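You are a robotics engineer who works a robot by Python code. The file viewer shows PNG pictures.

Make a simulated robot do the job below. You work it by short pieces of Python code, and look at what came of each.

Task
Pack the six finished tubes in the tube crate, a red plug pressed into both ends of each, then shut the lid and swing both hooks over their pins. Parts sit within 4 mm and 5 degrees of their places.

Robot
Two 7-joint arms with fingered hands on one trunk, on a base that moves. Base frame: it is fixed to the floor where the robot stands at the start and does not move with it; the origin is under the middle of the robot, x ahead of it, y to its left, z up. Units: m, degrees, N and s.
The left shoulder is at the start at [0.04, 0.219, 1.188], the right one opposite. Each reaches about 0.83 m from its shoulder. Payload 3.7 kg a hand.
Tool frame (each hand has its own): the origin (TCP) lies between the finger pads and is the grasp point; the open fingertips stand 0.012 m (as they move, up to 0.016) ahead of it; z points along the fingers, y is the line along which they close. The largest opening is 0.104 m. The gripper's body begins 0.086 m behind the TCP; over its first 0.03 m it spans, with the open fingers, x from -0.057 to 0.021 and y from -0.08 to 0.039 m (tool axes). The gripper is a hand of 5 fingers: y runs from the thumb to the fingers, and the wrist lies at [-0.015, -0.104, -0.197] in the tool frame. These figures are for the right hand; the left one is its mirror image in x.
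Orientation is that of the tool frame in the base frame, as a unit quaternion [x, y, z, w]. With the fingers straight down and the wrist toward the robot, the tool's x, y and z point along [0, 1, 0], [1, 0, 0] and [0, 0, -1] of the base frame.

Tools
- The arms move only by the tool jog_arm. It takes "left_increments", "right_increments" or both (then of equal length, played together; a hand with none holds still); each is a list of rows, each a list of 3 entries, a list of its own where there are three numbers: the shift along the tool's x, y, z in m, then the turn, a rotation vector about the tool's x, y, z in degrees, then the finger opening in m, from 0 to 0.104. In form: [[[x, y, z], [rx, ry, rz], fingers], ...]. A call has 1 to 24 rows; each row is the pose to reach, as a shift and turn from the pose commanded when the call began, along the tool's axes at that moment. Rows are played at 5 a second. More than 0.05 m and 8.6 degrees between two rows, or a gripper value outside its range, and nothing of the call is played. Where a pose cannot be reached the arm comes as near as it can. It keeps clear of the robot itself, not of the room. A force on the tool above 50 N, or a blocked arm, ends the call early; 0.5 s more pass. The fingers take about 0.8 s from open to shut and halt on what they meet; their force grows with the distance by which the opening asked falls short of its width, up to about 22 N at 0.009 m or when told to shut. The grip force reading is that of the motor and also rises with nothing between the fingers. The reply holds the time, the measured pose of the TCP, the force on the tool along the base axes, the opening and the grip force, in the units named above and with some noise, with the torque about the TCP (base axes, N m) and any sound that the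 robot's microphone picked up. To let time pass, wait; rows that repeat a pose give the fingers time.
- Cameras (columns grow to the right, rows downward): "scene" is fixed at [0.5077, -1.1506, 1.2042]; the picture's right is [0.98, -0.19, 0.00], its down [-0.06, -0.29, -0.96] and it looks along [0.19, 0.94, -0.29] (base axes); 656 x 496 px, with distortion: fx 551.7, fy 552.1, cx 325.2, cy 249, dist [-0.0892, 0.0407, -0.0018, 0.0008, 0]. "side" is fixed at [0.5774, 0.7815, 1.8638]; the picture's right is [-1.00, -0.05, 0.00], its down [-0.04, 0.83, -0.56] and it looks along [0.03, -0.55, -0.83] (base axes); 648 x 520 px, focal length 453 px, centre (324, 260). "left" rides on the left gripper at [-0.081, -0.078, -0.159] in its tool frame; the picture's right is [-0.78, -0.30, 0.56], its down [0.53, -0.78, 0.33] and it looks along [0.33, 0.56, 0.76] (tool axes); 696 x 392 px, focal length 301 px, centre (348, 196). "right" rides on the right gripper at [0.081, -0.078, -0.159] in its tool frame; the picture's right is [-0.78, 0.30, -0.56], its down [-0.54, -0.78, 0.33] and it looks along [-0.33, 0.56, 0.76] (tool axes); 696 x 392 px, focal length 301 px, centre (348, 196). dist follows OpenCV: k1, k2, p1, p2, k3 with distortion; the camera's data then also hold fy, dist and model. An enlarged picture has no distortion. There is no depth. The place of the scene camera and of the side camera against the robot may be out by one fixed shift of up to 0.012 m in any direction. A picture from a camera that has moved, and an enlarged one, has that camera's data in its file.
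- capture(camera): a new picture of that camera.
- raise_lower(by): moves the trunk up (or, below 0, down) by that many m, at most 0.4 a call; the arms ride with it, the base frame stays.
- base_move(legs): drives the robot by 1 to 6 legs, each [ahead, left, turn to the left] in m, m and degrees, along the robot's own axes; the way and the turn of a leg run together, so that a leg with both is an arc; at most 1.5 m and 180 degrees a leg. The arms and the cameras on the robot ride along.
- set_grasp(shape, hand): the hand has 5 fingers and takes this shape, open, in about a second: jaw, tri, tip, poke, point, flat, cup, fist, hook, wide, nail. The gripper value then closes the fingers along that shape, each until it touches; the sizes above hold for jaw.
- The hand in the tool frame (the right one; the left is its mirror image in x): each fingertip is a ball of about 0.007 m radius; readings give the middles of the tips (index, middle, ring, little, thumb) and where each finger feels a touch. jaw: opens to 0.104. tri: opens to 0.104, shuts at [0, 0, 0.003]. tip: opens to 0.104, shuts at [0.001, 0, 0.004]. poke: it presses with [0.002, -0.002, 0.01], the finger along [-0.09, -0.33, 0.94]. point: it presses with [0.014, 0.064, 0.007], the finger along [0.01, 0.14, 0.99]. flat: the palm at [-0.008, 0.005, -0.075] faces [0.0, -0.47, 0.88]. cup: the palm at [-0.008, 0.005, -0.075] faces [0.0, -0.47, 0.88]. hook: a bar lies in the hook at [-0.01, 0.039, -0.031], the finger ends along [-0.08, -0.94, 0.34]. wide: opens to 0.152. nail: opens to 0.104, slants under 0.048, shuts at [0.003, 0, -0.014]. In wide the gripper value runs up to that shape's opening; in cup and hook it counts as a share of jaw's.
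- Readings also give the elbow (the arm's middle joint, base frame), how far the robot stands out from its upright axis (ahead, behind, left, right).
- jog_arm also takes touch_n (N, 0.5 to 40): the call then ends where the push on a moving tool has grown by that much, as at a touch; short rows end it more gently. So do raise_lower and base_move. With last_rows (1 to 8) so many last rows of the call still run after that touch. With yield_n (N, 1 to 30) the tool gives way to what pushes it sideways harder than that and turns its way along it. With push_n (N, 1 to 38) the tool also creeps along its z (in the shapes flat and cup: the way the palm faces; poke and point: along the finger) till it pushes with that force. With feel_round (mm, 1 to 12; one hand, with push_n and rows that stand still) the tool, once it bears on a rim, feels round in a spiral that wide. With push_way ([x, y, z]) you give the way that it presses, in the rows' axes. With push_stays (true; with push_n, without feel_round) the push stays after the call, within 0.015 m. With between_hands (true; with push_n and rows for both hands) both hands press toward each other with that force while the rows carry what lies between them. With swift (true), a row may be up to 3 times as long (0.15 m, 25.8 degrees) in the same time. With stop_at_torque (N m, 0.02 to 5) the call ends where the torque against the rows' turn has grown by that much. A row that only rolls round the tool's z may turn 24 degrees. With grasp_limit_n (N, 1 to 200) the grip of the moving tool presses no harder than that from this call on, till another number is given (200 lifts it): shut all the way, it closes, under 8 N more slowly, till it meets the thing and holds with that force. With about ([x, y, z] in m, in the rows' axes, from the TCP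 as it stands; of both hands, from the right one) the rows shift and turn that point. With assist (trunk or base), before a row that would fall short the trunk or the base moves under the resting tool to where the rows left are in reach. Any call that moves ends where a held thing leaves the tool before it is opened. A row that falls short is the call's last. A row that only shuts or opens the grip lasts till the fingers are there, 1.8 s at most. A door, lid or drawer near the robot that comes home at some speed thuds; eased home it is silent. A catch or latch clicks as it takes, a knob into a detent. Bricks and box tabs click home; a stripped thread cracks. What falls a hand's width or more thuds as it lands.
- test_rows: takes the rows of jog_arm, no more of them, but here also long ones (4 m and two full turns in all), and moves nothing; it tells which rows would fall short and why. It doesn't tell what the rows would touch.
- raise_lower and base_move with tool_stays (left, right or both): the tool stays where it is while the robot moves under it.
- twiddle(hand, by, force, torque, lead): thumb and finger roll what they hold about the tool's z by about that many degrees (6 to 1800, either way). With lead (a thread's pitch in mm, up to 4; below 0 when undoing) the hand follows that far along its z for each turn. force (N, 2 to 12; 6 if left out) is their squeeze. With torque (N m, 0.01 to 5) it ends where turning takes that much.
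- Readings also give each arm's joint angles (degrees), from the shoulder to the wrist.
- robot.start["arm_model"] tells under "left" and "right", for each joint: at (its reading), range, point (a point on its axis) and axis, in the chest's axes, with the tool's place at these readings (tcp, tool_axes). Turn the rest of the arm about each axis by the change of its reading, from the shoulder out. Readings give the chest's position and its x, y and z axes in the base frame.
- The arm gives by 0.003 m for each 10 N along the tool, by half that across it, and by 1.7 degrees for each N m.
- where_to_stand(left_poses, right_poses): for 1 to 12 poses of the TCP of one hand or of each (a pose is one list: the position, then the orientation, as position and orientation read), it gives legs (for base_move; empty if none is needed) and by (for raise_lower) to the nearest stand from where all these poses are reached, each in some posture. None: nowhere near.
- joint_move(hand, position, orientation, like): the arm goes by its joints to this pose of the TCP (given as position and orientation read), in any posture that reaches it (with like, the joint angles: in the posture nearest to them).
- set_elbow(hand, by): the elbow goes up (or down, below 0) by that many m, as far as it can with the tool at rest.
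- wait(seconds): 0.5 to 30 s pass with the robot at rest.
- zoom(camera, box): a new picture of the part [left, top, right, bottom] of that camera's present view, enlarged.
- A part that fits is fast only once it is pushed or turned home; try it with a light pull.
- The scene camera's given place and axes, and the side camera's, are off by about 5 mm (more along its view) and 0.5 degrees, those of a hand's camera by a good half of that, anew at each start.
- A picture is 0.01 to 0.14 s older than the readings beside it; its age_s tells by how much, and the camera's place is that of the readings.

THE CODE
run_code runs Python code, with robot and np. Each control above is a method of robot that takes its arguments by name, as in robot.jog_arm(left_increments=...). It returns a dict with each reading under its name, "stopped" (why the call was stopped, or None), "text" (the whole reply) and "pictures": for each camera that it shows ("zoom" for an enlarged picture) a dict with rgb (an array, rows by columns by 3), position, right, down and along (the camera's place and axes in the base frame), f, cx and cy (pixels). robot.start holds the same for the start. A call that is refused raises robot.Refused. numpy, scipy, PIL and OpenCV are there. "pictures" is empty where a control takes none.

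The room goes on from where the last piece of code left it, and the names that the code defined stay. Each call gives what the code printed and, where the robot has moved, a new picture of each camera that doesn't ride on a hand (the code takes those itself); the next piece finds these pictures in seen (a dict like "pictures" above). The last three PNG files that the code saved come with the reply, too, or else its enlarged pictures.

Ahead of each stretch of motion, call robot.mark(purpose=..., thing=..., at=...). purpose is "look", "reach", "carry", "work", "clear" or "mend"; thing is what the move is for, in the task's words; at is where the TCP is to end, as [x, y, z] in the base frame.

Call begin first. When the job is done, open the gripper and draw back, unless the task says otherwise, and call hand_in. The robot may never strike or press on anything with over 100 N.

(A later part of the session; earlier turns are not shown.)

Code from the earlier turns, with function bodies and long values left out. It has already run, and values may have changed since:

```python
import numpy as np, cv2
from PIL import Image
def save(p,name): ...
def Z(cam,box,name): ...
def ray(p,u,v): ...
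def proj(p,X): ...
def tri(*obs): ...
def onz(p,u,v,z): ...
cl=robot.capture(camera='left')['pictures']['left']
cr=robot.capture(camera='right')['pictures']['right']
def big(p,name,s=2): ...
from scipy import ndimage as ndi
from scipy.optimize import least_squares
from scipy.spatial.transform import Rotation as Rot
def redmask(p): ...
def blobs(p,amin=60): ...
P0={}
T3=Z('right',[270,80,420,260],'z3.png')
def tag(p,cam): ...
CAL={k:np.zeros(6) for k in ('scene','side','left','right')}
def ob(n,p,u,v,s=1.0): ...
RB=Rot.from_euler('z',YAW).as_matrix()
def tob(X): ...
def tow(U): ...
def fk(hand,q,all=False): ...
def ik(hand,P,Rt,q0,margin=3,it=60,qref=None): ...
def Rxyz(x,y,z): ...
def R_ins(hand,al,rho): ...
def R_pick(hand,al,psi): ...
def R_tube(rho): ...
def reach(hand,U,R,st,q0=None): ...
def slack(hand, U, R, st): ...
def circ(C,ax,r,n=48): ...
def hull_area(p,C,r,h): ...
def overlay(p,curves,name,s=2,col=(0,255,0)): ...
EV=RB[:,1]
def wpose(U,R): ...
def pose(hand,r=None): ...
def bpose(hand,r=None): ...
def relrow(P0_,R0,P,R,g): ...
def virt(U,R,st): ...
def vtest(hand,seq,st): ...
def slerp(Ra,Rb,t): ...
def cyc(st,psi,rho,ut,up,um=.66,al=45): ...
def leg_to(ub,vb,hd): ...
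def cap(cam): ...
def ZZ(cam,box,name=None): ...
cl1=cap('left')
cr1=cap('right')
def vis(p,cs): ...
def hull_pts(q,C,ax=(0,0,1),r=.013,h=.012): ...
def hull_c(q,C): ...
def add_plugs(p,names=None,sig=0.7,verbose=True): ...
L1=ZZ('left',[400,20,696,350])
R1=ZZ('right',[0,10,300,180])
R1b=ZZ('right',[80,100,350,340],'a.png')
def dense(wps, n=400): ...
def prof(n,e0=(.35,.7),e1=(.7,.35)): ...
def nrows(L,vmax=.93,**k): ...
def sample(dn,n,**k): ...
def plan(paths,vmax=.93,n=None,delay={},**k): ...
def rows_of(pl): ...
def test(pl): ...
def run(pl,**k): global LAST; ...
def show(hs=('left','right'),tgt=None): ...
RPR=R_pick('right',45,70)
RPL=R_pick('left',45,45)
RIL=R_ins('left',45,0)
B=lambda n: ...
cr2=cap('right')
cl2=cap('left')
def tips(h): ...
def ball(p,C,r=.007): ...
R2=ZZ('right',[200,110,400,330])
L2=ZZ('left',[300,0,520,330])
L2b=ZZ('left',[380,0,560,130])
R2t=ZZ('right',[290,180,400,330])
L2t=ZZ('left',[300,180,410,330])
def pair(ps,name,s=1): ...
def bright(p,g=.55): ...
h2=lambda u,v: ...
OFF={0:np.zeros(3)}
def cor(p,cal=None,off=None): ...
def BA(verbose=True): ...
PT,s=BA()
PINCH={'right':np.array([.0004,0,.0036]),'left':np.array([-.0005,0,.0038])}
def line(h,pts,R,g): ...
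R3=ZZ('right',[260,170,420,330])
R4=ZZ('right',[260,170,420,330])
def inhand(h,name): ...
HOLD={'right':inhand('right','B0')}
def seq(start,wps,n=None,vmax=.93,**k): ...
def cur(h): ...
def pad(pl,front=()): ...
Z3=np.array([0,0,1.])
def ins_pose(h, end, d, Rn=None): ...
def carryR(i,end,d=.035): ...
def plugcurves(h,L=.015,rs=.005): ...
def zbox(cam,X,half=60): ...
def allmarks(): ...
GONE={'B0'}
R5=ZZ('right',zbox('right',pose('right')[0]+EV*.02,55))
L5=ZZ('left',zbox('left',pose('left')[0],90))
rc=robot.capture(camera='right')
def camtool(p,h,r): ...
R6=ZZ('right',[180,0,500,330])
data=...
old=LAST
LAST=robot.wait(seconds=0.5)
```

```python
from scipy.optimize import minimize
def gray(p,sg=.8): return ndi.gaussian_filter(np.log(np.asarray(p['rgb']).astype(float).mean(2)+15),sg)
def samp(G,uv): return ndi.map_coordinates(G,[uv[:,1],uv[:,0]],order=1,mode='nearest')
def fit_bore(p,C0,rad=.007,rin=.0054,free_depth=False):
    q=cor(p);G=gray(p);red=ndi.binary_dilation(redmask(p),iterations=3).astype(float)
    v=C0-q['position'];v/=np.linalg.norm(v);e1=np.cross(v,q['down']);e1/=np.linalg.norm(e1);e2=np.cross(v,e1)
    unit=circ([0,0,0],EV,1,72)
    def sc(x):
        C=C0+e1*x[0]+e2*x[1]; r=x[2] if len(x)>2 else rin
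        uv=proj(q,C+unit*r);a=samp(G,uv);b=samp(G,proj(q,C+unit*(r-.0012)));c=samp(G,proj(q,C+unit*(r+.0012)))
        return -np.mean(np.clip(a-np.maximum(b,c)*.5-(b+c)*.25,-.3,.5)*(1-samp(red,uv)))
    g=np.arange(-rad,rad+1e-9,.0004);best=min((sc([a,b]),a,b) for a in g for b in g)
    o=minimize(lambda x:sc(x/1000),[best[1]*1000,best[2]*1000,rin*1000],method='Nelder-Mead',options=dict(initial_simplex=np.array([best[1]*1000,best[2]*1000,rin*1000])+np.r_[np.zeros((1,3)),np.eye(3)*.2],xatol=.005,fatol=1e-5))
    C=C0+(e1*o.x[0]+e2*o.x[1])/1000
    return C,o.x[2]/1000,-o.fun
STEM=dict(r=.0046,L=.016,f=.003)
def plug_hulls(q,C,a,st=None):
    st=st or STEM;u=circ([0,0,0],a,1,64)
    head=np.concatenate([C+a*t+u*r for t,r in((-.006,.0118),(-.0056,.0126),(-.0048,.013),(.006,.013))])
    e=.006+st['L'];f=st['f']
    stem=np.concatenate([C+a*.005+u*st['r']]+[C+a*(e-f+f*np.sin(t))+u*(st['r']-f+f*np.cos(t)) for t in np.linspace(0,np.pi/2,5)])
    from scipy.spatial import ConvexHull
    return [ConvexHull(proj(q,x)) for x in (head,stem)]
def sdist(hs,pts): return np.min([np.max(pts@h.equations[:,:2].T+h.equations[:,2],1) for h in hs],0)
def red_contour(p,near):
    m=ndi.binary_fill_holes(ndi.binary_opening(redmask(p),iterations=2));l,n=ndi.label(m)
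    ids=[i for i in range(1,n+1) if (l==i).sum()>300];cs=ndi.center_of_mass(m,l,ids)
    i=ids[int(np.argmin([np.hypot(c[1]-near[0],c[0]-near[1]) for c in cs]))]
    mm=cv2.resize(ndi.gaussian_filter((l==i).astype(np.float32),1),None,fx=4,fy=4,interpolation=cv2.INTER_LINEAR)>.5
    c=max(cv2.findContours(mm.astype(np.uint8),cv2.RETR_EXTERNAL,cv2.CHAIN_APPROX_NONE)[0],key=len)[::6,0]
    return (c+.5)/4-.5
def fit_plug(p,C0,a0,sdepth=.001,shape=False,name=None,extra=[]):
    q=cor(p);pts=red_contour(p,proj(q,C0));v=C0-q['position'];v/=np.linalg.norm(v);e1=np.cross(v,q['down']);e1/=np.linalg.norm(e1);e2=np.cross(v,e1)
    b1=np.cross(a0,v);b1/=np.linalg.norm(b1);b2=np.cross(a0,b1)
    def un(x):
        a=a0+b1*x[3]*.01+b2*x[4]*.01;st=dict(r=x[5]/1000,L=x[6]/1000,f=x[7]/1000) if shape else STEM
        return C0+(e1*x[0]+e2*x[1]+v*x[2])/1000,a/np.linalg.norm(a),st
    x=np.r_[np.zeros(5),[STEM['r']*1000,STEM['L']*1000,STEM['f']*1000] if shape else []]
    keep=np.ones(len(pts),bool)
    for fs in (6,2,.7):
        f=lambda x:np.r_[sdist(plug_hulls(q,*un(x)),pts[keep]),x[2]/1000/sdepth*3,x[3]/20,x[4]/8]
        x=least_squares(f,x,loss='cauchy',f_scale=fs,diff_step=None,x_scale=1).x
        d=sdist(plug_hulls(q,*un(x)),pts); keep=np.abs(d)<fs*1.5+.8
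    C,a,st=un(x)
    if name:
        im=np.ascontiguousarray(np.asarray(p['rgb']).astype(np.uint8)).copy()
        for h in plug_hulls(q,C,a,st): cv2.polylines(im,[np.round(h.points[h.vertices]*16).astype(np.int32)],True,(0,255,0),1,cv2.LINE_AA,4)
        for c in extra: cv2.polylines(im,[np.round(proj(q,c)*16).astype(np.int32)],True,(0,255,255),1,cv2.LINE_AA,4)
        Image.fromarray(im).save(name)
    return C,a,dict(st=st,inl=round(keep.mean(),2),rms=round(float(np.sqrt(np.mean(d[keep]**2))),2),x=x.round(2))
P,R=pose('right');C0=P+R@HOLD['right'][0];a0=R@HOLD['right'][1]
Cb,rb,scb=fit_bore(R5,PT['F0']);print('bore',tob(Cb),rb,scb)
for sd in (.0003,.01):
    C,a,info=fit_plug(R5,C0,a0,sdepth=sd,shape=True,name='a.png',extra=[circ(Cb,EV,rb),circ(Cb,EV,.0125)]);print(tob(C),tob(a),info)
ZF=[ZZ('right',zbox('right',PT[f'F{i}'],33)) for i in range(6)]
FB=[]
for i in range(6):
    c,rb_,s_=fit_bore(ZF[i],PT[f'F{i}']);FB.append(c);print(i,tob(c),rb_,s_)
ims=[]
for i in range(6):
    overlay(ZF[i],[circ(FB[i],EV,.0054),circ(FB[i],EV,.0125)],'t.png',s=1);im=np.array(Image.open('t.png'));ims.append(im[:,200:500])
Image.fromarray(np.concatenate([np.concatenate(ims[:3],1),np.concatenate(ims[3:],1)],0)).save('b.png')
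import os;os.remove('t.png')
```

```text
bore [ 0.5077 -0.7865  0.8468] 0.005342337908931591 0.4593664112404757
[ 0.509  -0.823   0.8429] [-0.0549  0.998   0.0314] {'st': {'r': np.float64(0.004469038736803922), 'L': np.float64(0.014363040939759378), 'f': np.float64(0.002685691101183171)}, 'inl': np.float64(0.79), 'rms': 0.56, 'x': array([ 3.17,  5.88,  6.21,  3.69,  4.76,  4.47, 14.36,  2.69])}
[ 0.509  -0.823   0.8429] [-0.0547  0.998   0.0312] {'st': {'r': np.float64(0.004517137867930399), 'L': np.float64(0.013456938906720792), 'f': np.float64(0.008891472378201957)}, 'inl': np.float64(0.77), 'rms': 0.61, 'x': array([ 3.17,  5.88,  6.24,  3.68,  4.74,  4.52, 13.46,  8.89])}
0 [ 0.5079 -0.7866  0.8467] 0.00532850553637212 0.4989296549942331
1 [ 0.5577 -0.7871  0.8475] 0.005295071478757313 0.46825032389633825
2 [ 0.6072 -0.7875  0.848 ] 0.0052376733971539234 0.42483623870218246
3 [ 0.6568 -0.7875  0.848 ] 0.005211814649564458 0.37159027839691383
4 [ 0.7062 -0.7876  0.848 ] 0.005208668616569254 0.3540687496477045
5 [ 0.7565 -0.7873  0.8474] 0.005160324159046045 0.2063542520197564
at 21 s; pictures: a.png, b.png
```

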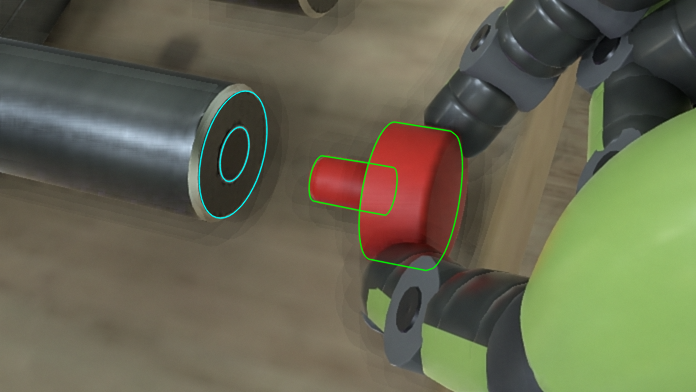

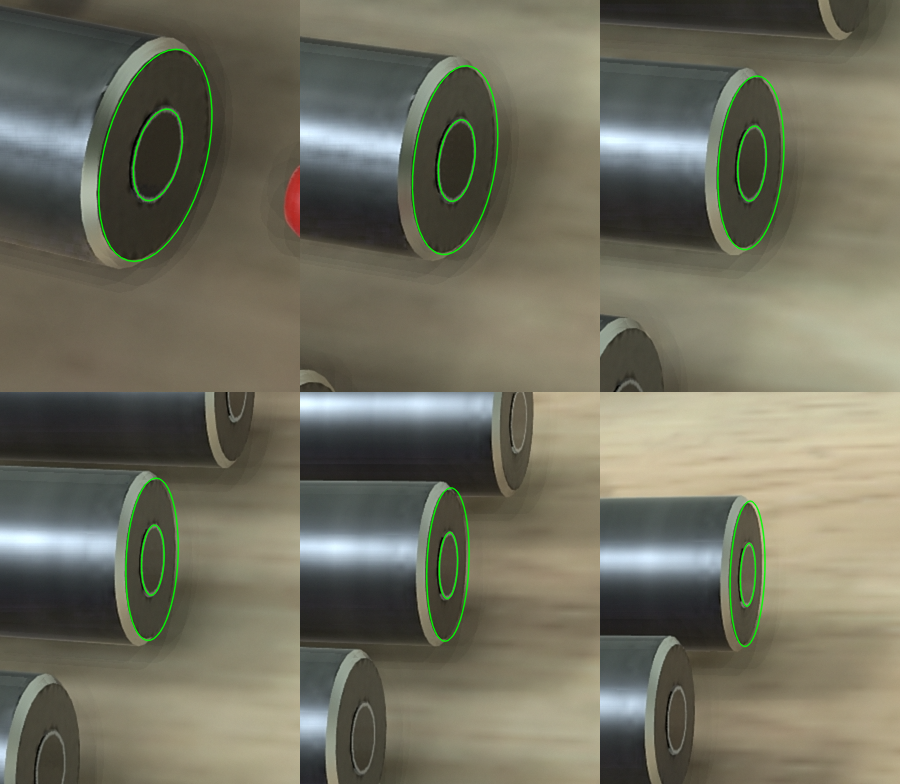

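```python
def camR(q): return np.array([q['right'],q['down'],q['along']]).T
def tocam(p,X): q=cor(p);return (X-q['position'])@camR(q)
def fromcam(p,x): q=cor(p);return q['position']+camR(q)@x
o=cor(ZF[0])['position']
for z in (.842,.844,.846,.848):
    X=np.array([tob(o+(c-o)*(z-o[2])/(c[2]-o[2])) for c in FB]);print(z,X[:,0],np.diff(X[:,0]),X[:,1])
cR=tocam(R4,PT['B0']);aR=camR(cor(R4)).T@[0,0,-1.];print('plug in camera at grasp',cR,aR)
def redness(p):
    a=np.asarray(p['rgb']).astype(float);return (a[...,0]-np.maximum(a[...,1],a[...,2]))/(a[...,0]+10)
def redmask(p): return redness(p)>.33
def fit_plug(p,C0,a0,sdepth=.0005,shape=False,name=None,extra=[],sang=(10,3)):
    q=cor(p);pts=red_contour(p,proj(q,C0));v=C0-q['position'];v/=np.linalg.norm(v);e1=np.cross(v,q['down']);e1/=np.linalg.norm(e1);e2=np.cross(v,e1)
    b1=np.cross(a0,v);b1/=np.linalg.norm(b1);b2=np.cross(a0,b1)
    def un(x):
        a=a0+b1*np.radians(x[3])+b2*np.radians(x[4]);st=dict(r=x[5]/1000,L=x[6]/1000,f=x[7]/1000) if shape else STEM
        return C0+(e1*x[0]+e2*x[1]+v*x[2])/1000,a/np.linalg.norm(a),st
    x=np.r_[np.zeros(5),[STEM['r']*1000,STEM['L']*1000,STEM['f']*1000] if shape else []]
    w=np.ones(len(pts))*.3
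    for fs in (12,6,3,1.5,1,1):
        f=lambda x:np.r_[w*sdist(plug_hulls(q,*un(x)),pts)/3,x[2]/1000/sdepth,x[3]/sang[0],x[4]/sang[1]]
        x=least_squares(f,x,max_nfev=15).x
        d=sdist(plug_hulls(q,*un(x)),pts); w=1/(1+(d/fs)**2)
    C,a,st=un(x);keep=np.abs(d)<1.5
    if name:
        im=np.ascontiguousarray(np.asarray(p['rgb']).astype(np.uint8)).copy()
        for h in plug_hulls(q,C,a,st): cv2.polylines(im,[np.round(h.points[h.vertices]*16).astype(np.int32)],True,(0,255,0),1,cv2.LINE_AA,4)
        for c in extra: cv2.polylines(im,[np.round(proj(q,c)*16).astype(np.int32)],True,(0,255,255),1,cv2.LINE_AA,4)
        for k in pts[~keep]: cv2.circle(im,(int(round(k[0])),int(round(k[1]))),1,(255,255,0),-1)
        Image.fromarray(im).save(name)
    return C,a,dict(inl=round(float(keep.mean()),2),rms=round(float(np.sqrt(np.mean(d[keep]**2))),2),x=x.round(2))
R7=ZZ('right',zbox('right',pose('right')[0]+EV*.012+[0,0,.001],36))
C0=fromcam(R7,cR)+pose('right')[1]@[0,.0011,0];a0=camR(cor(R7))@aR;print(tob(C0),tob(a0))
for sd in (.01,.0003):
    C,a,info=fit_plug(R7,C0,a0,sdepth=sd,shape=True,name='a.png');print(tob(C),tob(a),info)
Image.open('a.png').resize((1392,784),Image.LANCZOS).save('a.png')
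SS=ZZ('side',[275,30,385,118]);overlay(SS,[circ(C+a*t,a,.013) for t in (-.006,.006)]+[circ(PT[f'F{i}'],EV,.0125) for i in range(6)],'b.png')
```

```text
0.842 [0.51   0.5618 0.6134 0.6647 0.7159 0.7667] [0.0518 0.0516 0.0513 0.0511 0.0508] [-0.7838 -0.7839 -0.7839 -0.784  -0.7841 -0.7842]
0.844 [0.5091 0.5603 0.6113 0.6621 0.7126 0.7629] [0.0512 0.051  0.0508 0.0506 0.0503] [-0.785  -0.7851 -0.7851 -0.7852 -0.7853 -0.7854]
0.846 [0.5082 0.5588 0.6093 0.6594 0.7094 0.7591] [0.0506 0.0504 0.0502 0.05   0.0497] [-0.7862 -0.7862 -0.7863 -0.7863 -0.7865 -0.7865]
0.848 [0.5073 0.5574 0.6072 0.6568 0.7062 0.7553] [0.0501 0.0498 0.0496 0.0494 0.0491] [-0.7874 -0.7874 -0.7875 -0.7875 -0.7876 -0.7877]
plug in camera at grasp [-0.0058  0.0346  0.1942] [-0.94   -0.1466  0.308 ]
[ 0.5071 -0.8278  0.8481] [-0.0038  1.     -0.001 ]
[ 0.511  -0.8228  0.8398] [-0.0456  0.9978 -0.0491] {'inl': 0.68, 'rms': 0.64, 'x': array([ 1.88,  0.59, 10.22,  3.32, -1.53,  4.7 , 15.74,  2.57])}
[ 0.5066 -0.826   0.8483] [-0.0364  0.9993  0.0111] {'inl': 0.76, 'rms': 0.49, 'x': array([ 1.87,  0.01,  0.1 ,  1.42,  1.4 ,  4.45, 14.43,  2.56])}
at 21 s; pictures: a.png, b.png
```

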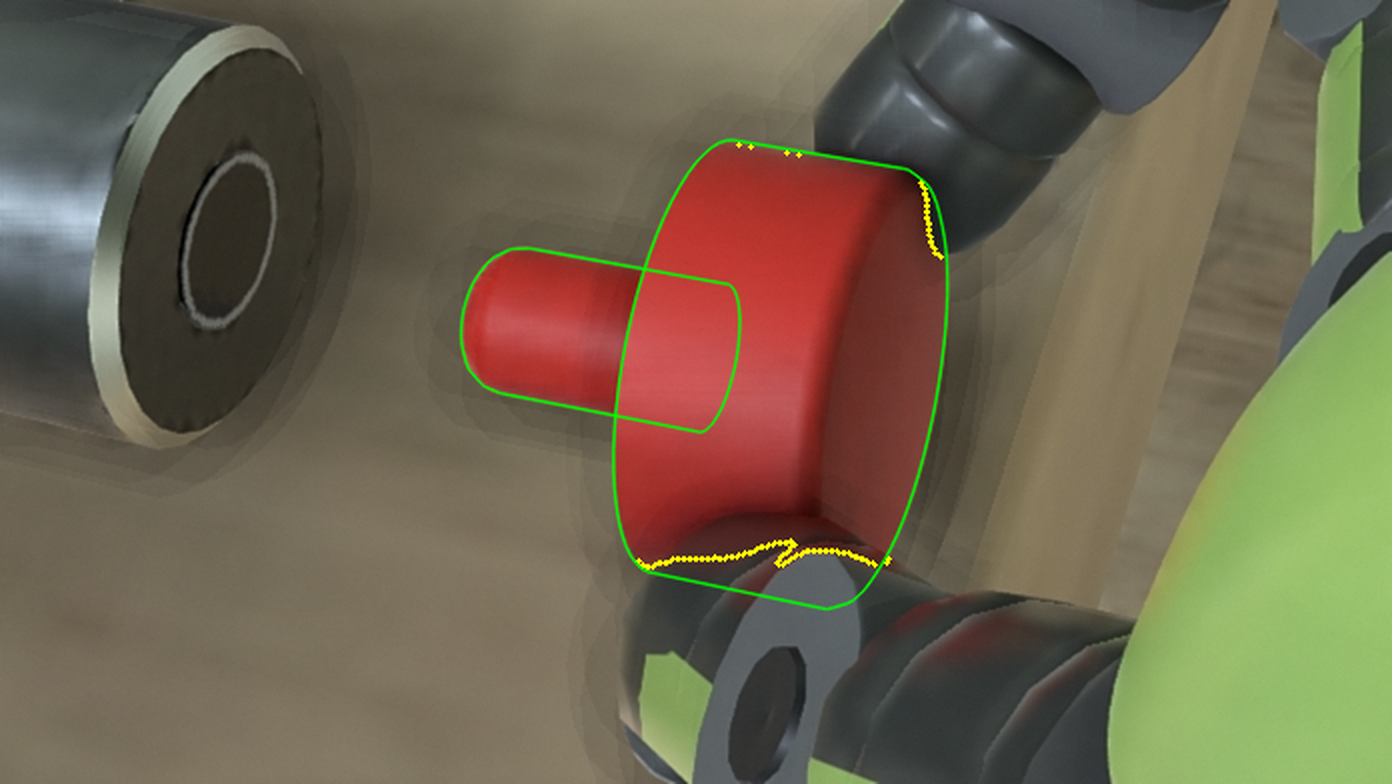

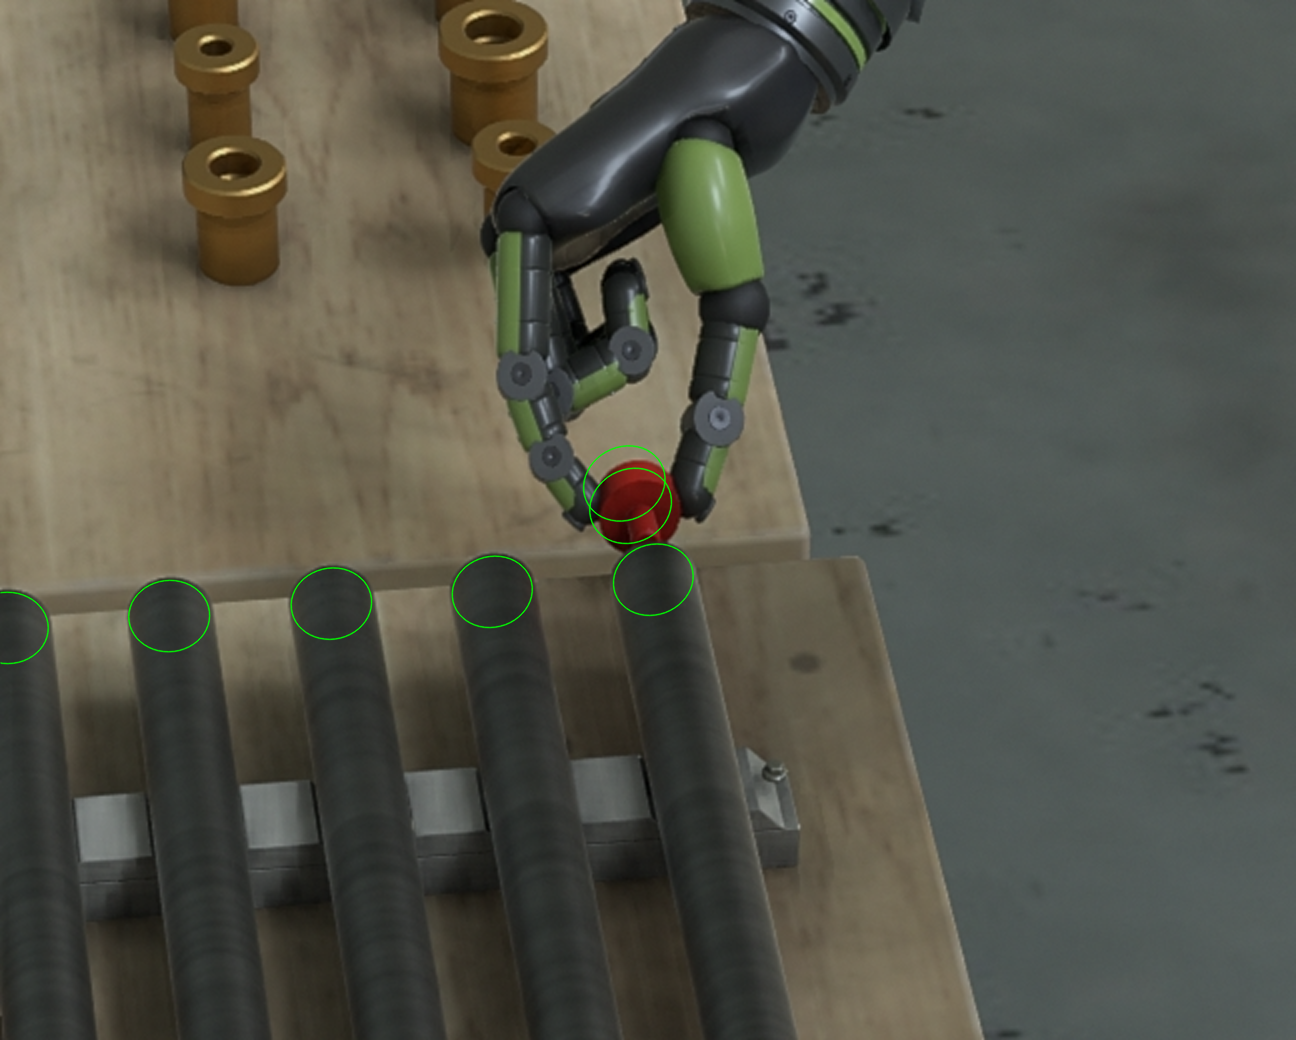

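```python
NOM={}
for h,p in (('right',cr),('left',cl)):
    t,A=camtool(p,h,robot.start);U_,_,Vt=np.linalg.svd(A.T);NOM[h]=(np.array([.081 if h=='right' else -.081,-.078,-.159]),U_@Vt)
def settcp(ps,P,R):
    for p in ps: p['tcp']=(np.array(P,float),R)
Q=lambda q:Rot.from_quat(q).as_matrix(); E=lambda d:Rot.from_rotvec(np.radians(d)).as_matrix()
settcp([cr,P0['right'],T3],*pose('right',robot.start));settcp([cl,P0['left']],*pose('left',robot.start))
settcp([cr1,R1,R1b],[0.623,-0.3127,1.0719],Q([0.513,0.858,-0.001,-0.001]));settcp([cl1,L1],[0.5159,0.0472,0.9984],Q([0.514,0.858,-0.001,-0.001]))
settcp([cr2,R2,R2t],tow([0.5019,-0.1591,0.8994]),RB@E([.1,.14,.12])@RPR);settcp([cl2,L2,L2b,L2t],tow([0.6585,0.0706,0.9909]),RB@E([.01,-.19,.06])@RPL)
settcp([R3],[0.5231,-0.0683,0.8496],Q([0.082,0.919,-0.035,0.385]));settcp([R4],tow([0.5022,-0.1554,0.8483]),RB@E([.04,.15,-.03])@RPR)
uvF=[proj(cor(ZF[i]),FB[i]) for i in range(6)];uvH=proj(cor(R7),C)
settcp([R5,R6],*pose('right',old));settcp([L5],*pose('left',old));settcp(ZF+[R7],*pose('right'))
def cor(p,cal=None,off=None):
    c=(cal or CAL)[p['cam']]
    if 'tcp' in p:
        P,Rt=p['tcp'];t,A=NOM[p['cam']];R=Rt@A;pos=P+Rt@t
    else:
        R=np.array([p['right'],p['down'],p['along']]).T;U,_,Vt=np.linalg.svd(R);R=U@Vt;pos=np.array(p['position'])
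    q=dict(p); pos=pos+R@c[:3]; R2_=R@Rot.from_rotvec(c[3:]).as_matrix()
    o=(off or OFF).get(p.get('stand'))
    if o is not None:
        Rz=Rot.from_rotvec([0,0,o[2]]).as_matrix(); c0=np.array([.1,-.2,0]); pos=Rz@(pos-c0)+c0+[o[0],o[1],0]; R2_=Rz@R2_
    q['position']=pos;q['right'],q['down'],q['along']=R2_.T
    return q
def tag(p,cam):
    p['cam']=cam
    if cam in('left','right'): p['tcp']=pose(cam)
    return p
for i in range(6): ob(f'F{i}',ZF[i],*uvF[i],2.)
for uv in ((1125,485),(917,368),(941,663),(790,296),(726,453)):
    uv=h2(*uv);n=min([k for k in PT if k[0] in 'AB'],key=lambda k:np.linalg.norm(proj(cor(L5),PT[k])-uv));print(n,end=' ');ob(n,L5,*uv,1.5)
ob('tBR',L5,*h2(688,138),1.5)
ob('tFR',R3,*h2(531,527),2);ob('sF',R3,*h2(511,106),2);ob('tFR',R4,*h2(537,529),2);ob('sF',R4,*h2(515,110),2)
print()
for c in ('left','right'): CAL[c]=np.zeros(6)
PT,s=BA()
for n in PT: print(n,tob(PT[n]))
P,R=pose('right');X,e=tri((cor(R7),*uvH),(cor(SS),*h2(637,506)));print('held',tob(X),e,(X-P)@R)
```

```text
B2 B3 A3 B4 A5 
cost 41.24136516526413 347
scene [ 8.4  9.6 -5.1] [ 0.43 -0.12  0.27]
side [ 1.  -1.4  2.1] [-0.13 -0.11 -0.12]
left [ 2.  -0.1  2.9] [-0.12  0.16  0.06]
right [-1.1  2.2 -0.5] [-0.26 -0.18 -0.14]
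stand 0 [-0.  -1.6] 0.1
A0 [ 0.5015 -0.1106  0.8448]
A1 [ 0.5516 -0.1104  0.8448]
A2 [ 0.6016 -0.1104  0.8448]
A3 [ 0.6515 -0.1102  0.8449]
A4 [ 0.7015 -0.1101  0.8448]
A5 [ 0.7513 -0.1099  0.8448]
B0 [ 0.5014 -0.1586  0.8448]
B1 [ 0.5518 -0.1587  0.8448]
B2 [ 0.6017 -0.1584  0.8447]
B3 [ 0.6517 -0.1583  0.8448]
B4 [ 0.7016 -0.1581  0.8448]
B5 [ 0.7516 -0.1579  0.8448]
F0 [ 0.5031 -0.7887  0.8463]
F1 [ 0.5534 -0.7887  0.8463]
F2 [ 0.6037 -0.7886  0.8463]
F3 [ 0.6541 -0.7885  0.8463]
F4 [ 0.7043 -0.7886  0.8463]
F5 [ 0.755  -0.7884  0.8464]
N0 [ 0.5019 -0.2822  0.8463]
N1 [ 0.552  -0.2823  0.8463]
N2 [ 0.6018 -0.2825  0.8463]
N3 [ 0.652  -0.282   0.8463]
N4 [ 0.7025 -0.2824  0.8463]
N5 [ 0.7529 -0.2818  0.8463]
cBL [0.7807 0.5468 0.8823]
cBR [ 0.781  -0.0222  0.8822]
cFL [0.4454 0.5462 0.8823]
cFR [ 0.446  -0.0229  0.8823]
rs [ 0.4776 -0.3744  0.8455]
sF [ 0.4644 -0.1348  0.8285]
tBL [ 0.7755 -0.0888  0.8388]
tBR [ 0.777  -0.1785  0.8388]
tFL [ 0.4776 -0.0897  0.8388]
tFR [ 0.4769 -0.179   0.8389]
held [ 0.5028 -0.8271  0.846 ] [0.0002, 0.0002] [ 0.003  -0.0008  0.0057]
at 21 s; pictures: none, as the robot has not moved
```

```python
STEM=dict(r=.0045,L=.0146,f=.0026)
HOLD['right']=((X-P)@R,(np.array(a))@R)
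overlay(SS,[circ(X+a*t,a,.013) for t in (-.006,.006)]+[circ(PT[f'F{i}'],EV,.0125) for i in range(6)],'b.png',s=3)
Image.open('b.png').crop((600,550,1300,1100)).save('b.png')
L6=ZZ('left',zbox('left',pose('left')[0],70));overlay(L6,vis(L6,allmarks())+[ball(L6,c,r) for c,r in zip(tips('left'),(.007,.0083))],'a.png')
overlay(R4,[circ(PT['B0']+[0,0,t],[0,0,1],.013) for t in (-.006,.006)]+[ball(R4,R4['tcp'][0]+R4['tcp'][1]@np.array(t),r) for t,r in (([0.0006,0.0176,0.0034],.007),([0.0001,-0.0182,0.0017],.0083))],'c.png')
```

```text
at 21 s; pictures: b.png, a.png, c.png
```

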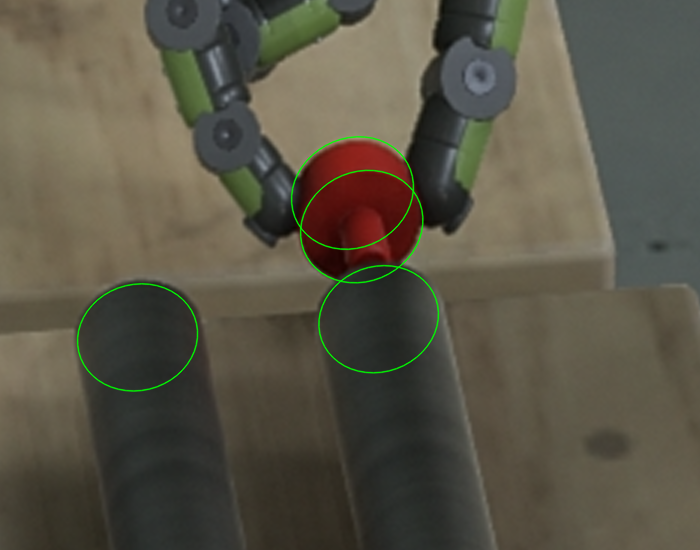

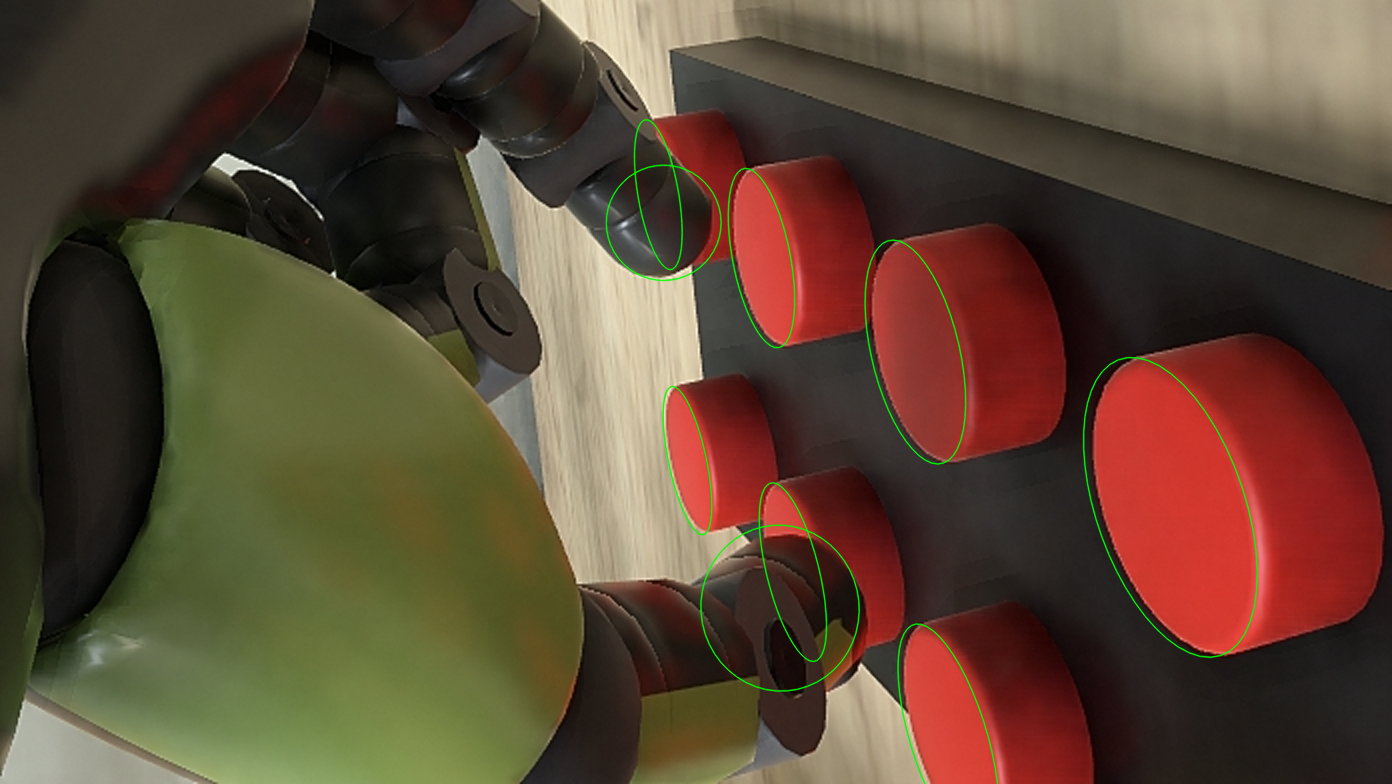

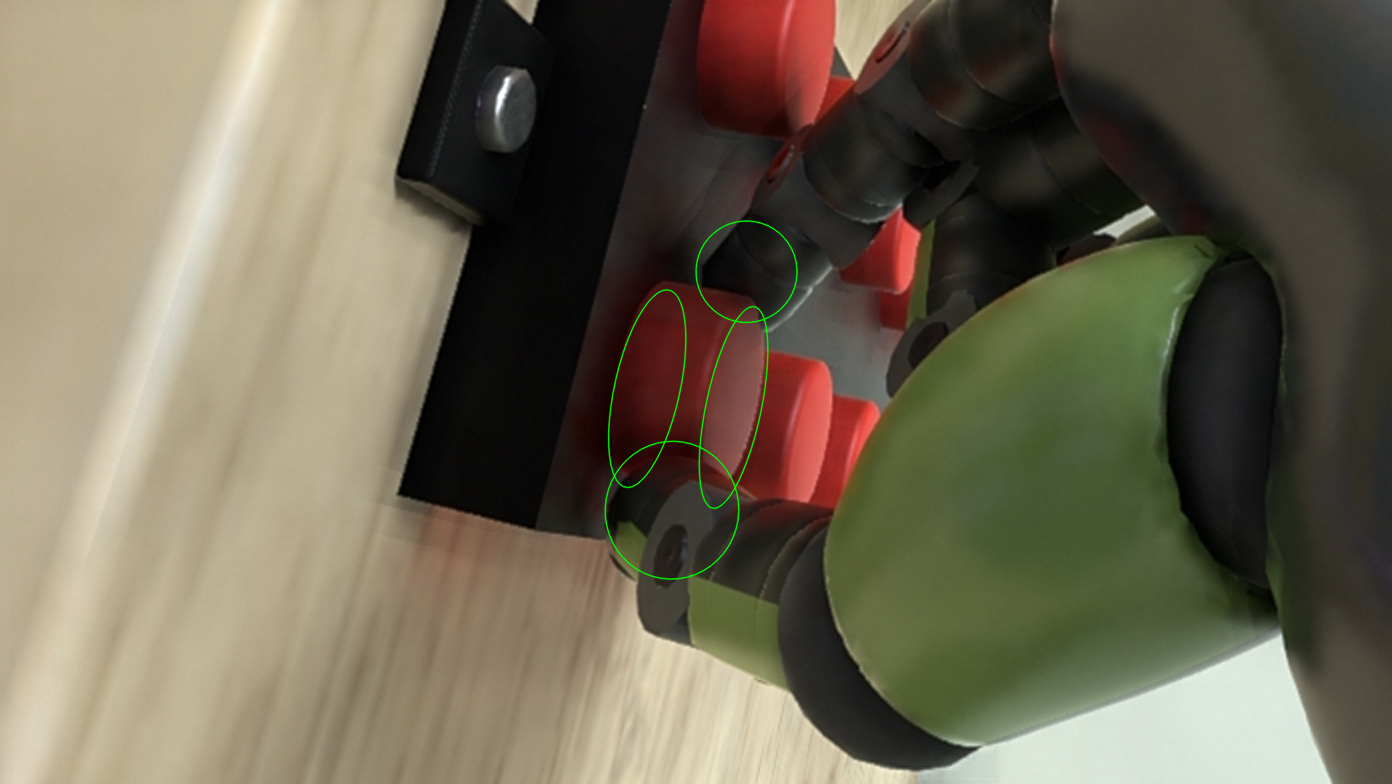

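```python
POFF={'left':np.array([.001,0,0]),'right':np.array([.002,.0015,0])}
RP={'left':RPL,'right':RPR}
def pick_T(h,n):
    T=B(n)+POFF[h]-RP[h]@PINCH[h];T[2]=.8488;return T
def pick(h,n):
    T=pick_T(h,n);U,R,g=cur(h);dz=U[2]-T[2]
    robot.mark(purpose='reach',thing='red plug',at=list(tow(T)))
    pl={h:[(T+Z3*dz*.6,RP[h],g),(T+Z3*dz*.25,RP[h],g),(T+Z3*.002,RP[h],g),(T,RP[h],g),(T,RP[h],.012)]}
    run(pl);show([h],pl);print(LAST[h+'_fingertips'][0],LAST[h+'_fingertips'][4]);GONE.add(n)
pick('left','B3')
L7=ZZ('left',zbox('left',pose('left')[0],50));overlay(L7,[circ(PT['B3']+[0,0,t],[0,0,1],.013) for t in (-.006,.006)]+[ball(L7,c,r) for c,r in zip(tips('left'),(.007,.0083))],'a.png')
print(inhand('left','B3'))
```

```text
t 22.6 stopped: None {'left_touch': [[-0.0011, 0.0134, 0.004], None, None, None, [-0.0001, -0.0115, 0.0023]], 'right_touch': [[0.0019, 0.0136, 0.0031], None, None, None, [0.0009, -0.0119, 0.0039]]}
left [ 0.6498 -0.1605  0.849 ] F [ 0.3 -0.4 -0.1] gap 0.0242 10.0 q [ 52.  27. -68. 105.  15. -64.  -4.] elb [0.29 0.04 0.96]
   err mm [-1.2 -0.6  0.2] deg [-0.1   0.31 -0.05]
[0.0007, 0.0166, 0.003] [-0.0001, -0.0183, 0.002]
(array([-0.0009, -0.0003,  0.005 ]), array([-0.7035,  0.0025,  0.7107]))
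at 23 s; pictures: scene, side, a.png
```

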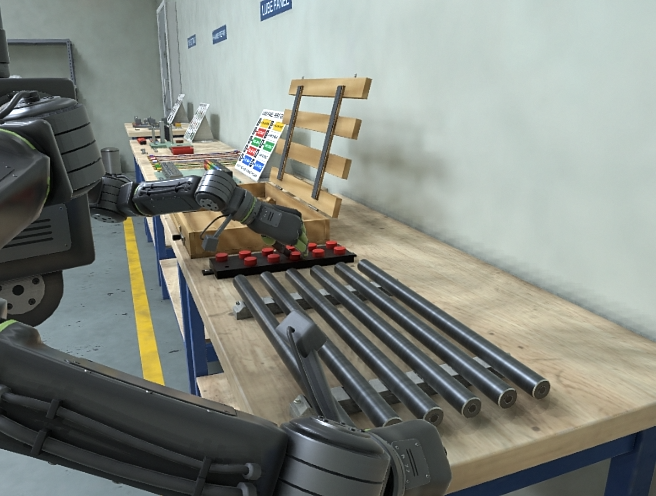

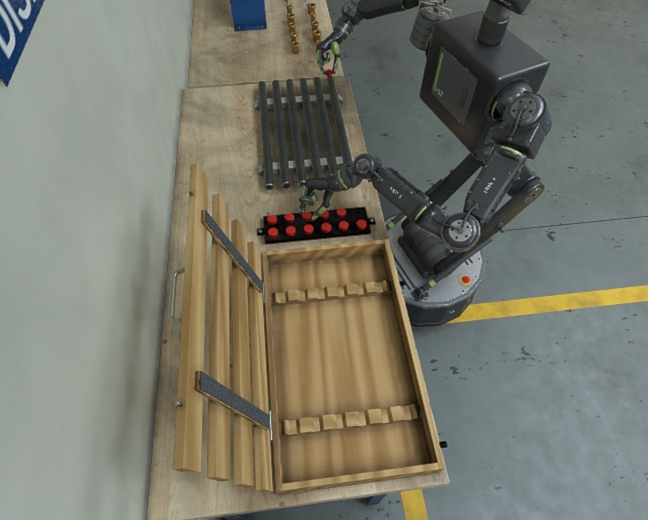

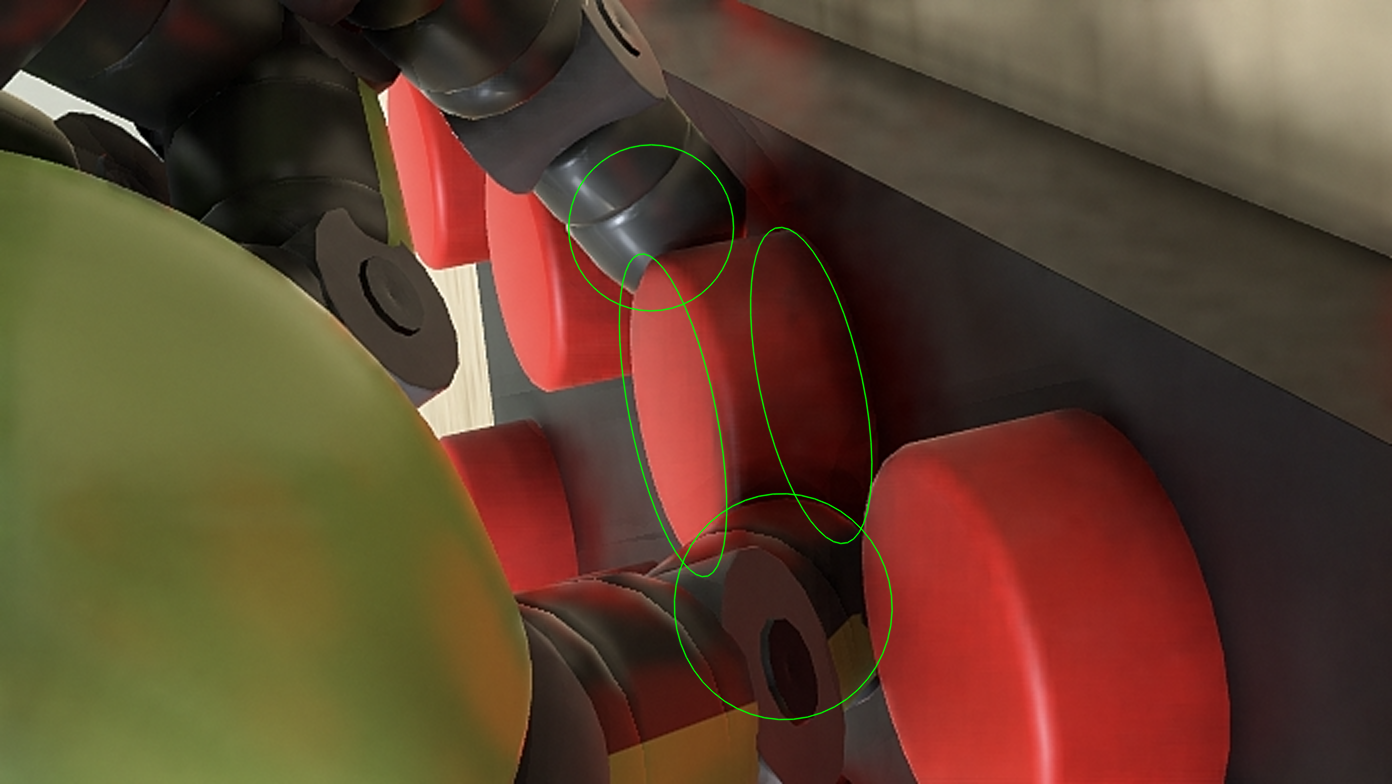

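```python
P,R=pose('left');Xh=P+R@[.03,0,-.04]
Hs=ZZ('scene',zbox('scene',Xh,42));Hd=ZZ('side',zbox('side',Xh,44))
tp=[P+R@np.array(t) for t in LAST['left_fingertips']]
for p,n in ((Hs,'a.png'),(Hd,'b.png')):
    p['rgb']=bright(p,.7);overlay(p,[ball(cor(p),c) for c in tp],n)
```

```text
at 23 s; pictures: a.png, b.png
```

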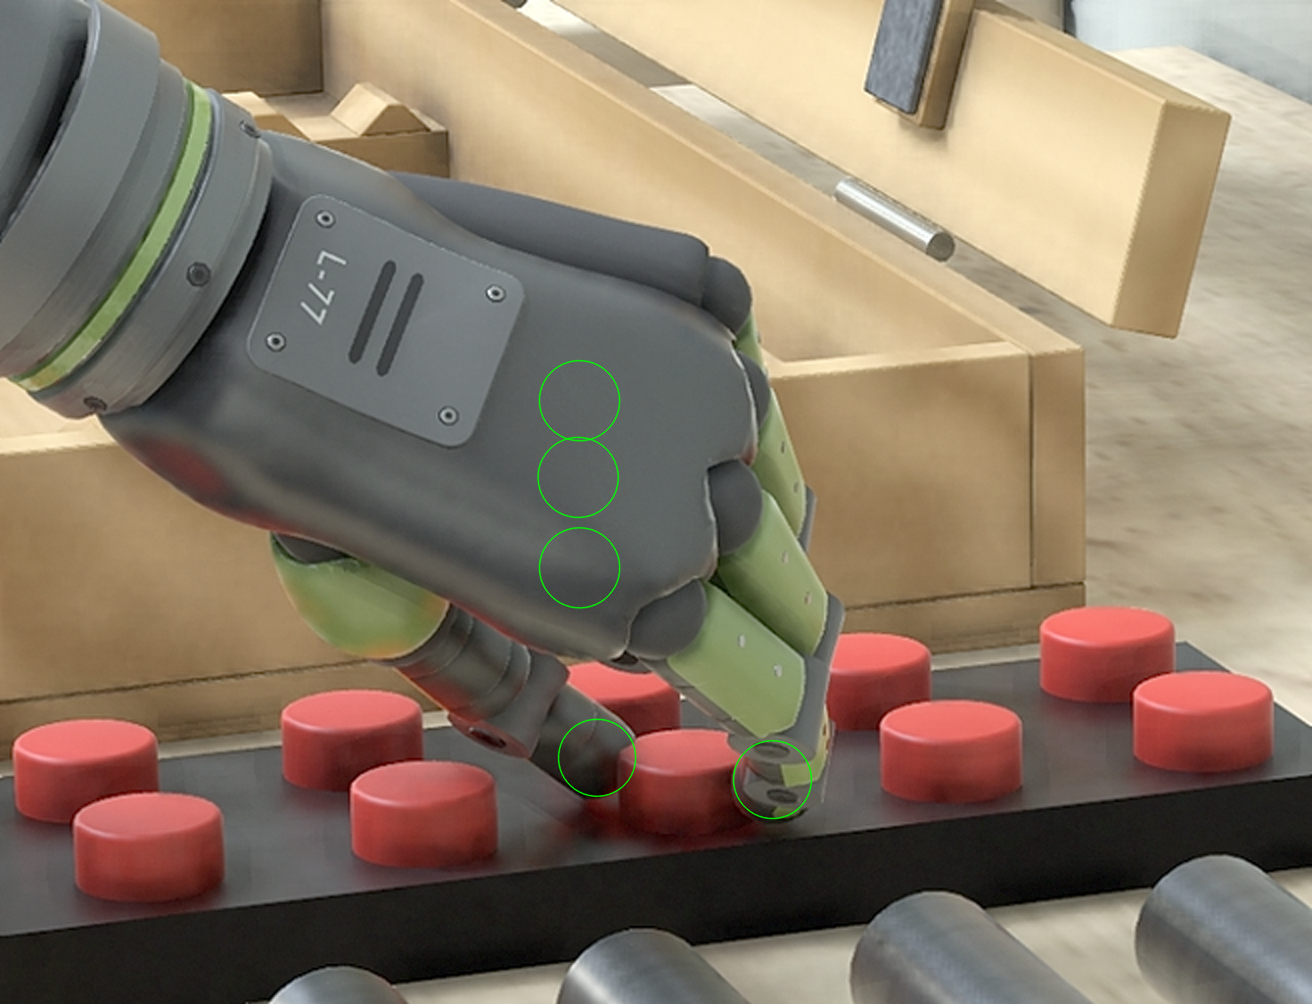

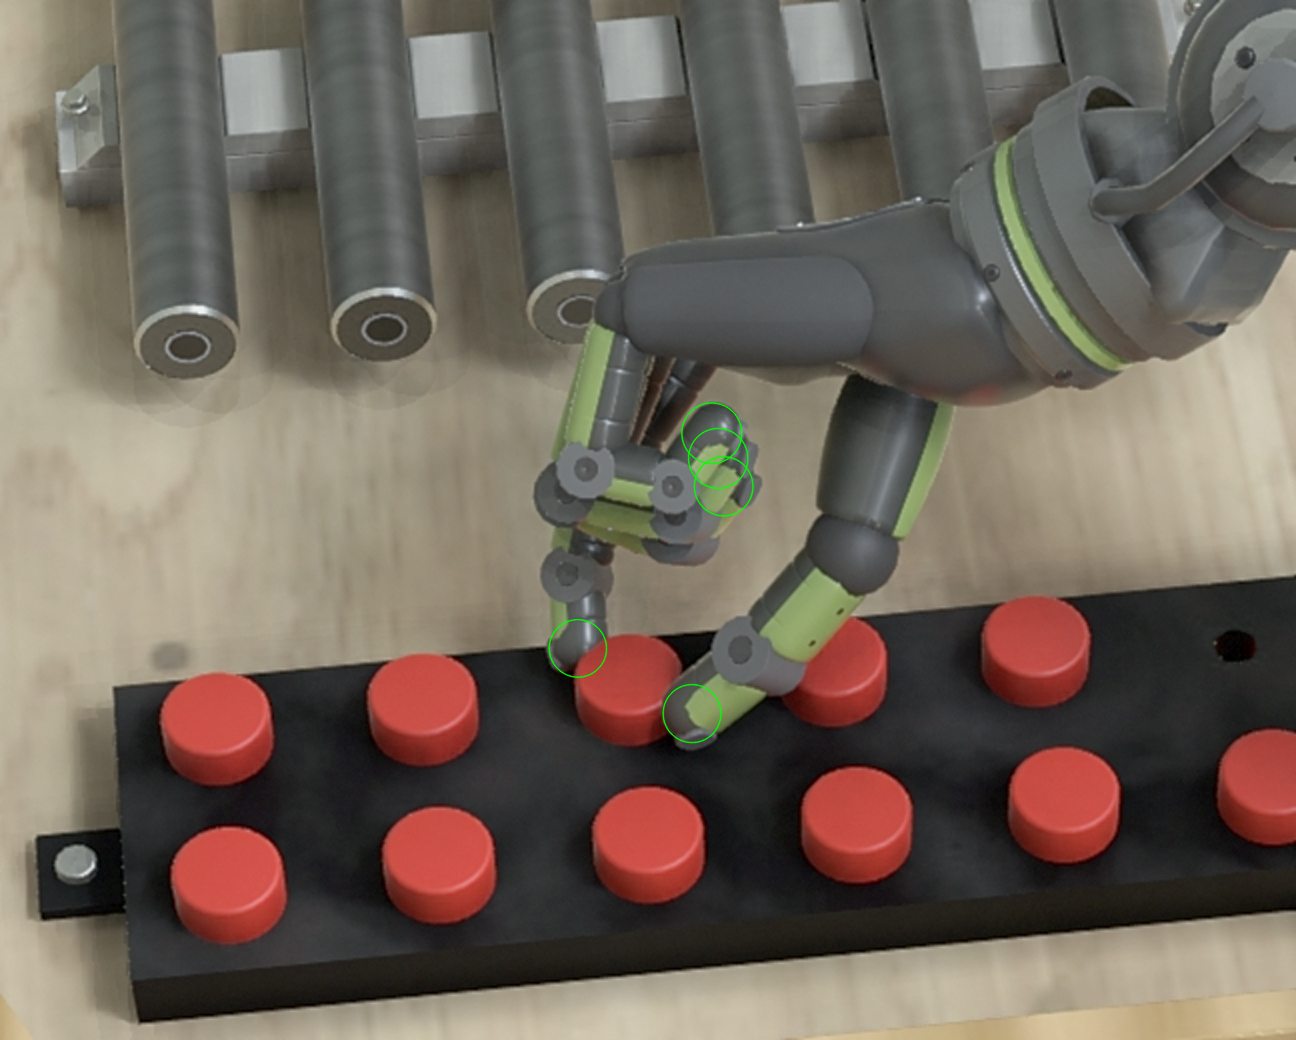

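```python
def ontool(p,uv,x):
    o,d=ray(cor(p),*uv);o=(o-P)@R;d=d@R;return o+d*(x-o[0])/d[0]
for nm,uv,x in (('little PIP',(586,468),.047),('ring PIP',(563,496),.034),('little DIP',(672,486),.044),('little MCP',(615,305),.046)):
    t=ontool(Hd,h2(*uv),x);print(nm,t,'in insertion pose rel TCP',RIL@t)
HOLD['left']=(np.array([-.0018,.0008,.0058]),inhand('left','B3')[1])
def carryL(end,d=.024):
    U,R,g=cur('left'); pre=[(U+Z3*z,R,g) for z in (.008,.021,.038)]
    T,RT=ins_pose('left',end,d)
    w=[(U+(T-U)*[.5,.55,0]+Z3*.065,slerp(R,RT,.55),g),(T+[0,.001,.028],slerp(R,RT,.97),g),(T,RT,g)]
    return pre+seq(pre[-1],w,e0=(.6,),vmax=.95)
pl={'left':carryL(B('N0'))};print(test(pl),pl['left'][-1][0])
```

```text
little PIP [ 0.047   0.0118 -0.0463] in insertion pose rel TCP [ 0.0118  0.0659 -0.0005]
ring PIP [ 0.034   0.0207 -0.0348] in insertion pose rel TCP [0.0207 0.0487 0.0006]
little DIP [ 0.044  -0.0089 -0.0525] in insertion pose rel TCP [-0.0089  0.0683  0.006 ]
little MCP [ 0.046   0.0235 -0.0827] in insertion pose rel TCP [0.0235 0.091  0.0259]
(17, ['every row is in reach']) [ 0.5012 -0.2468  0.8491]
at 23 s; pictures: scene, side
```

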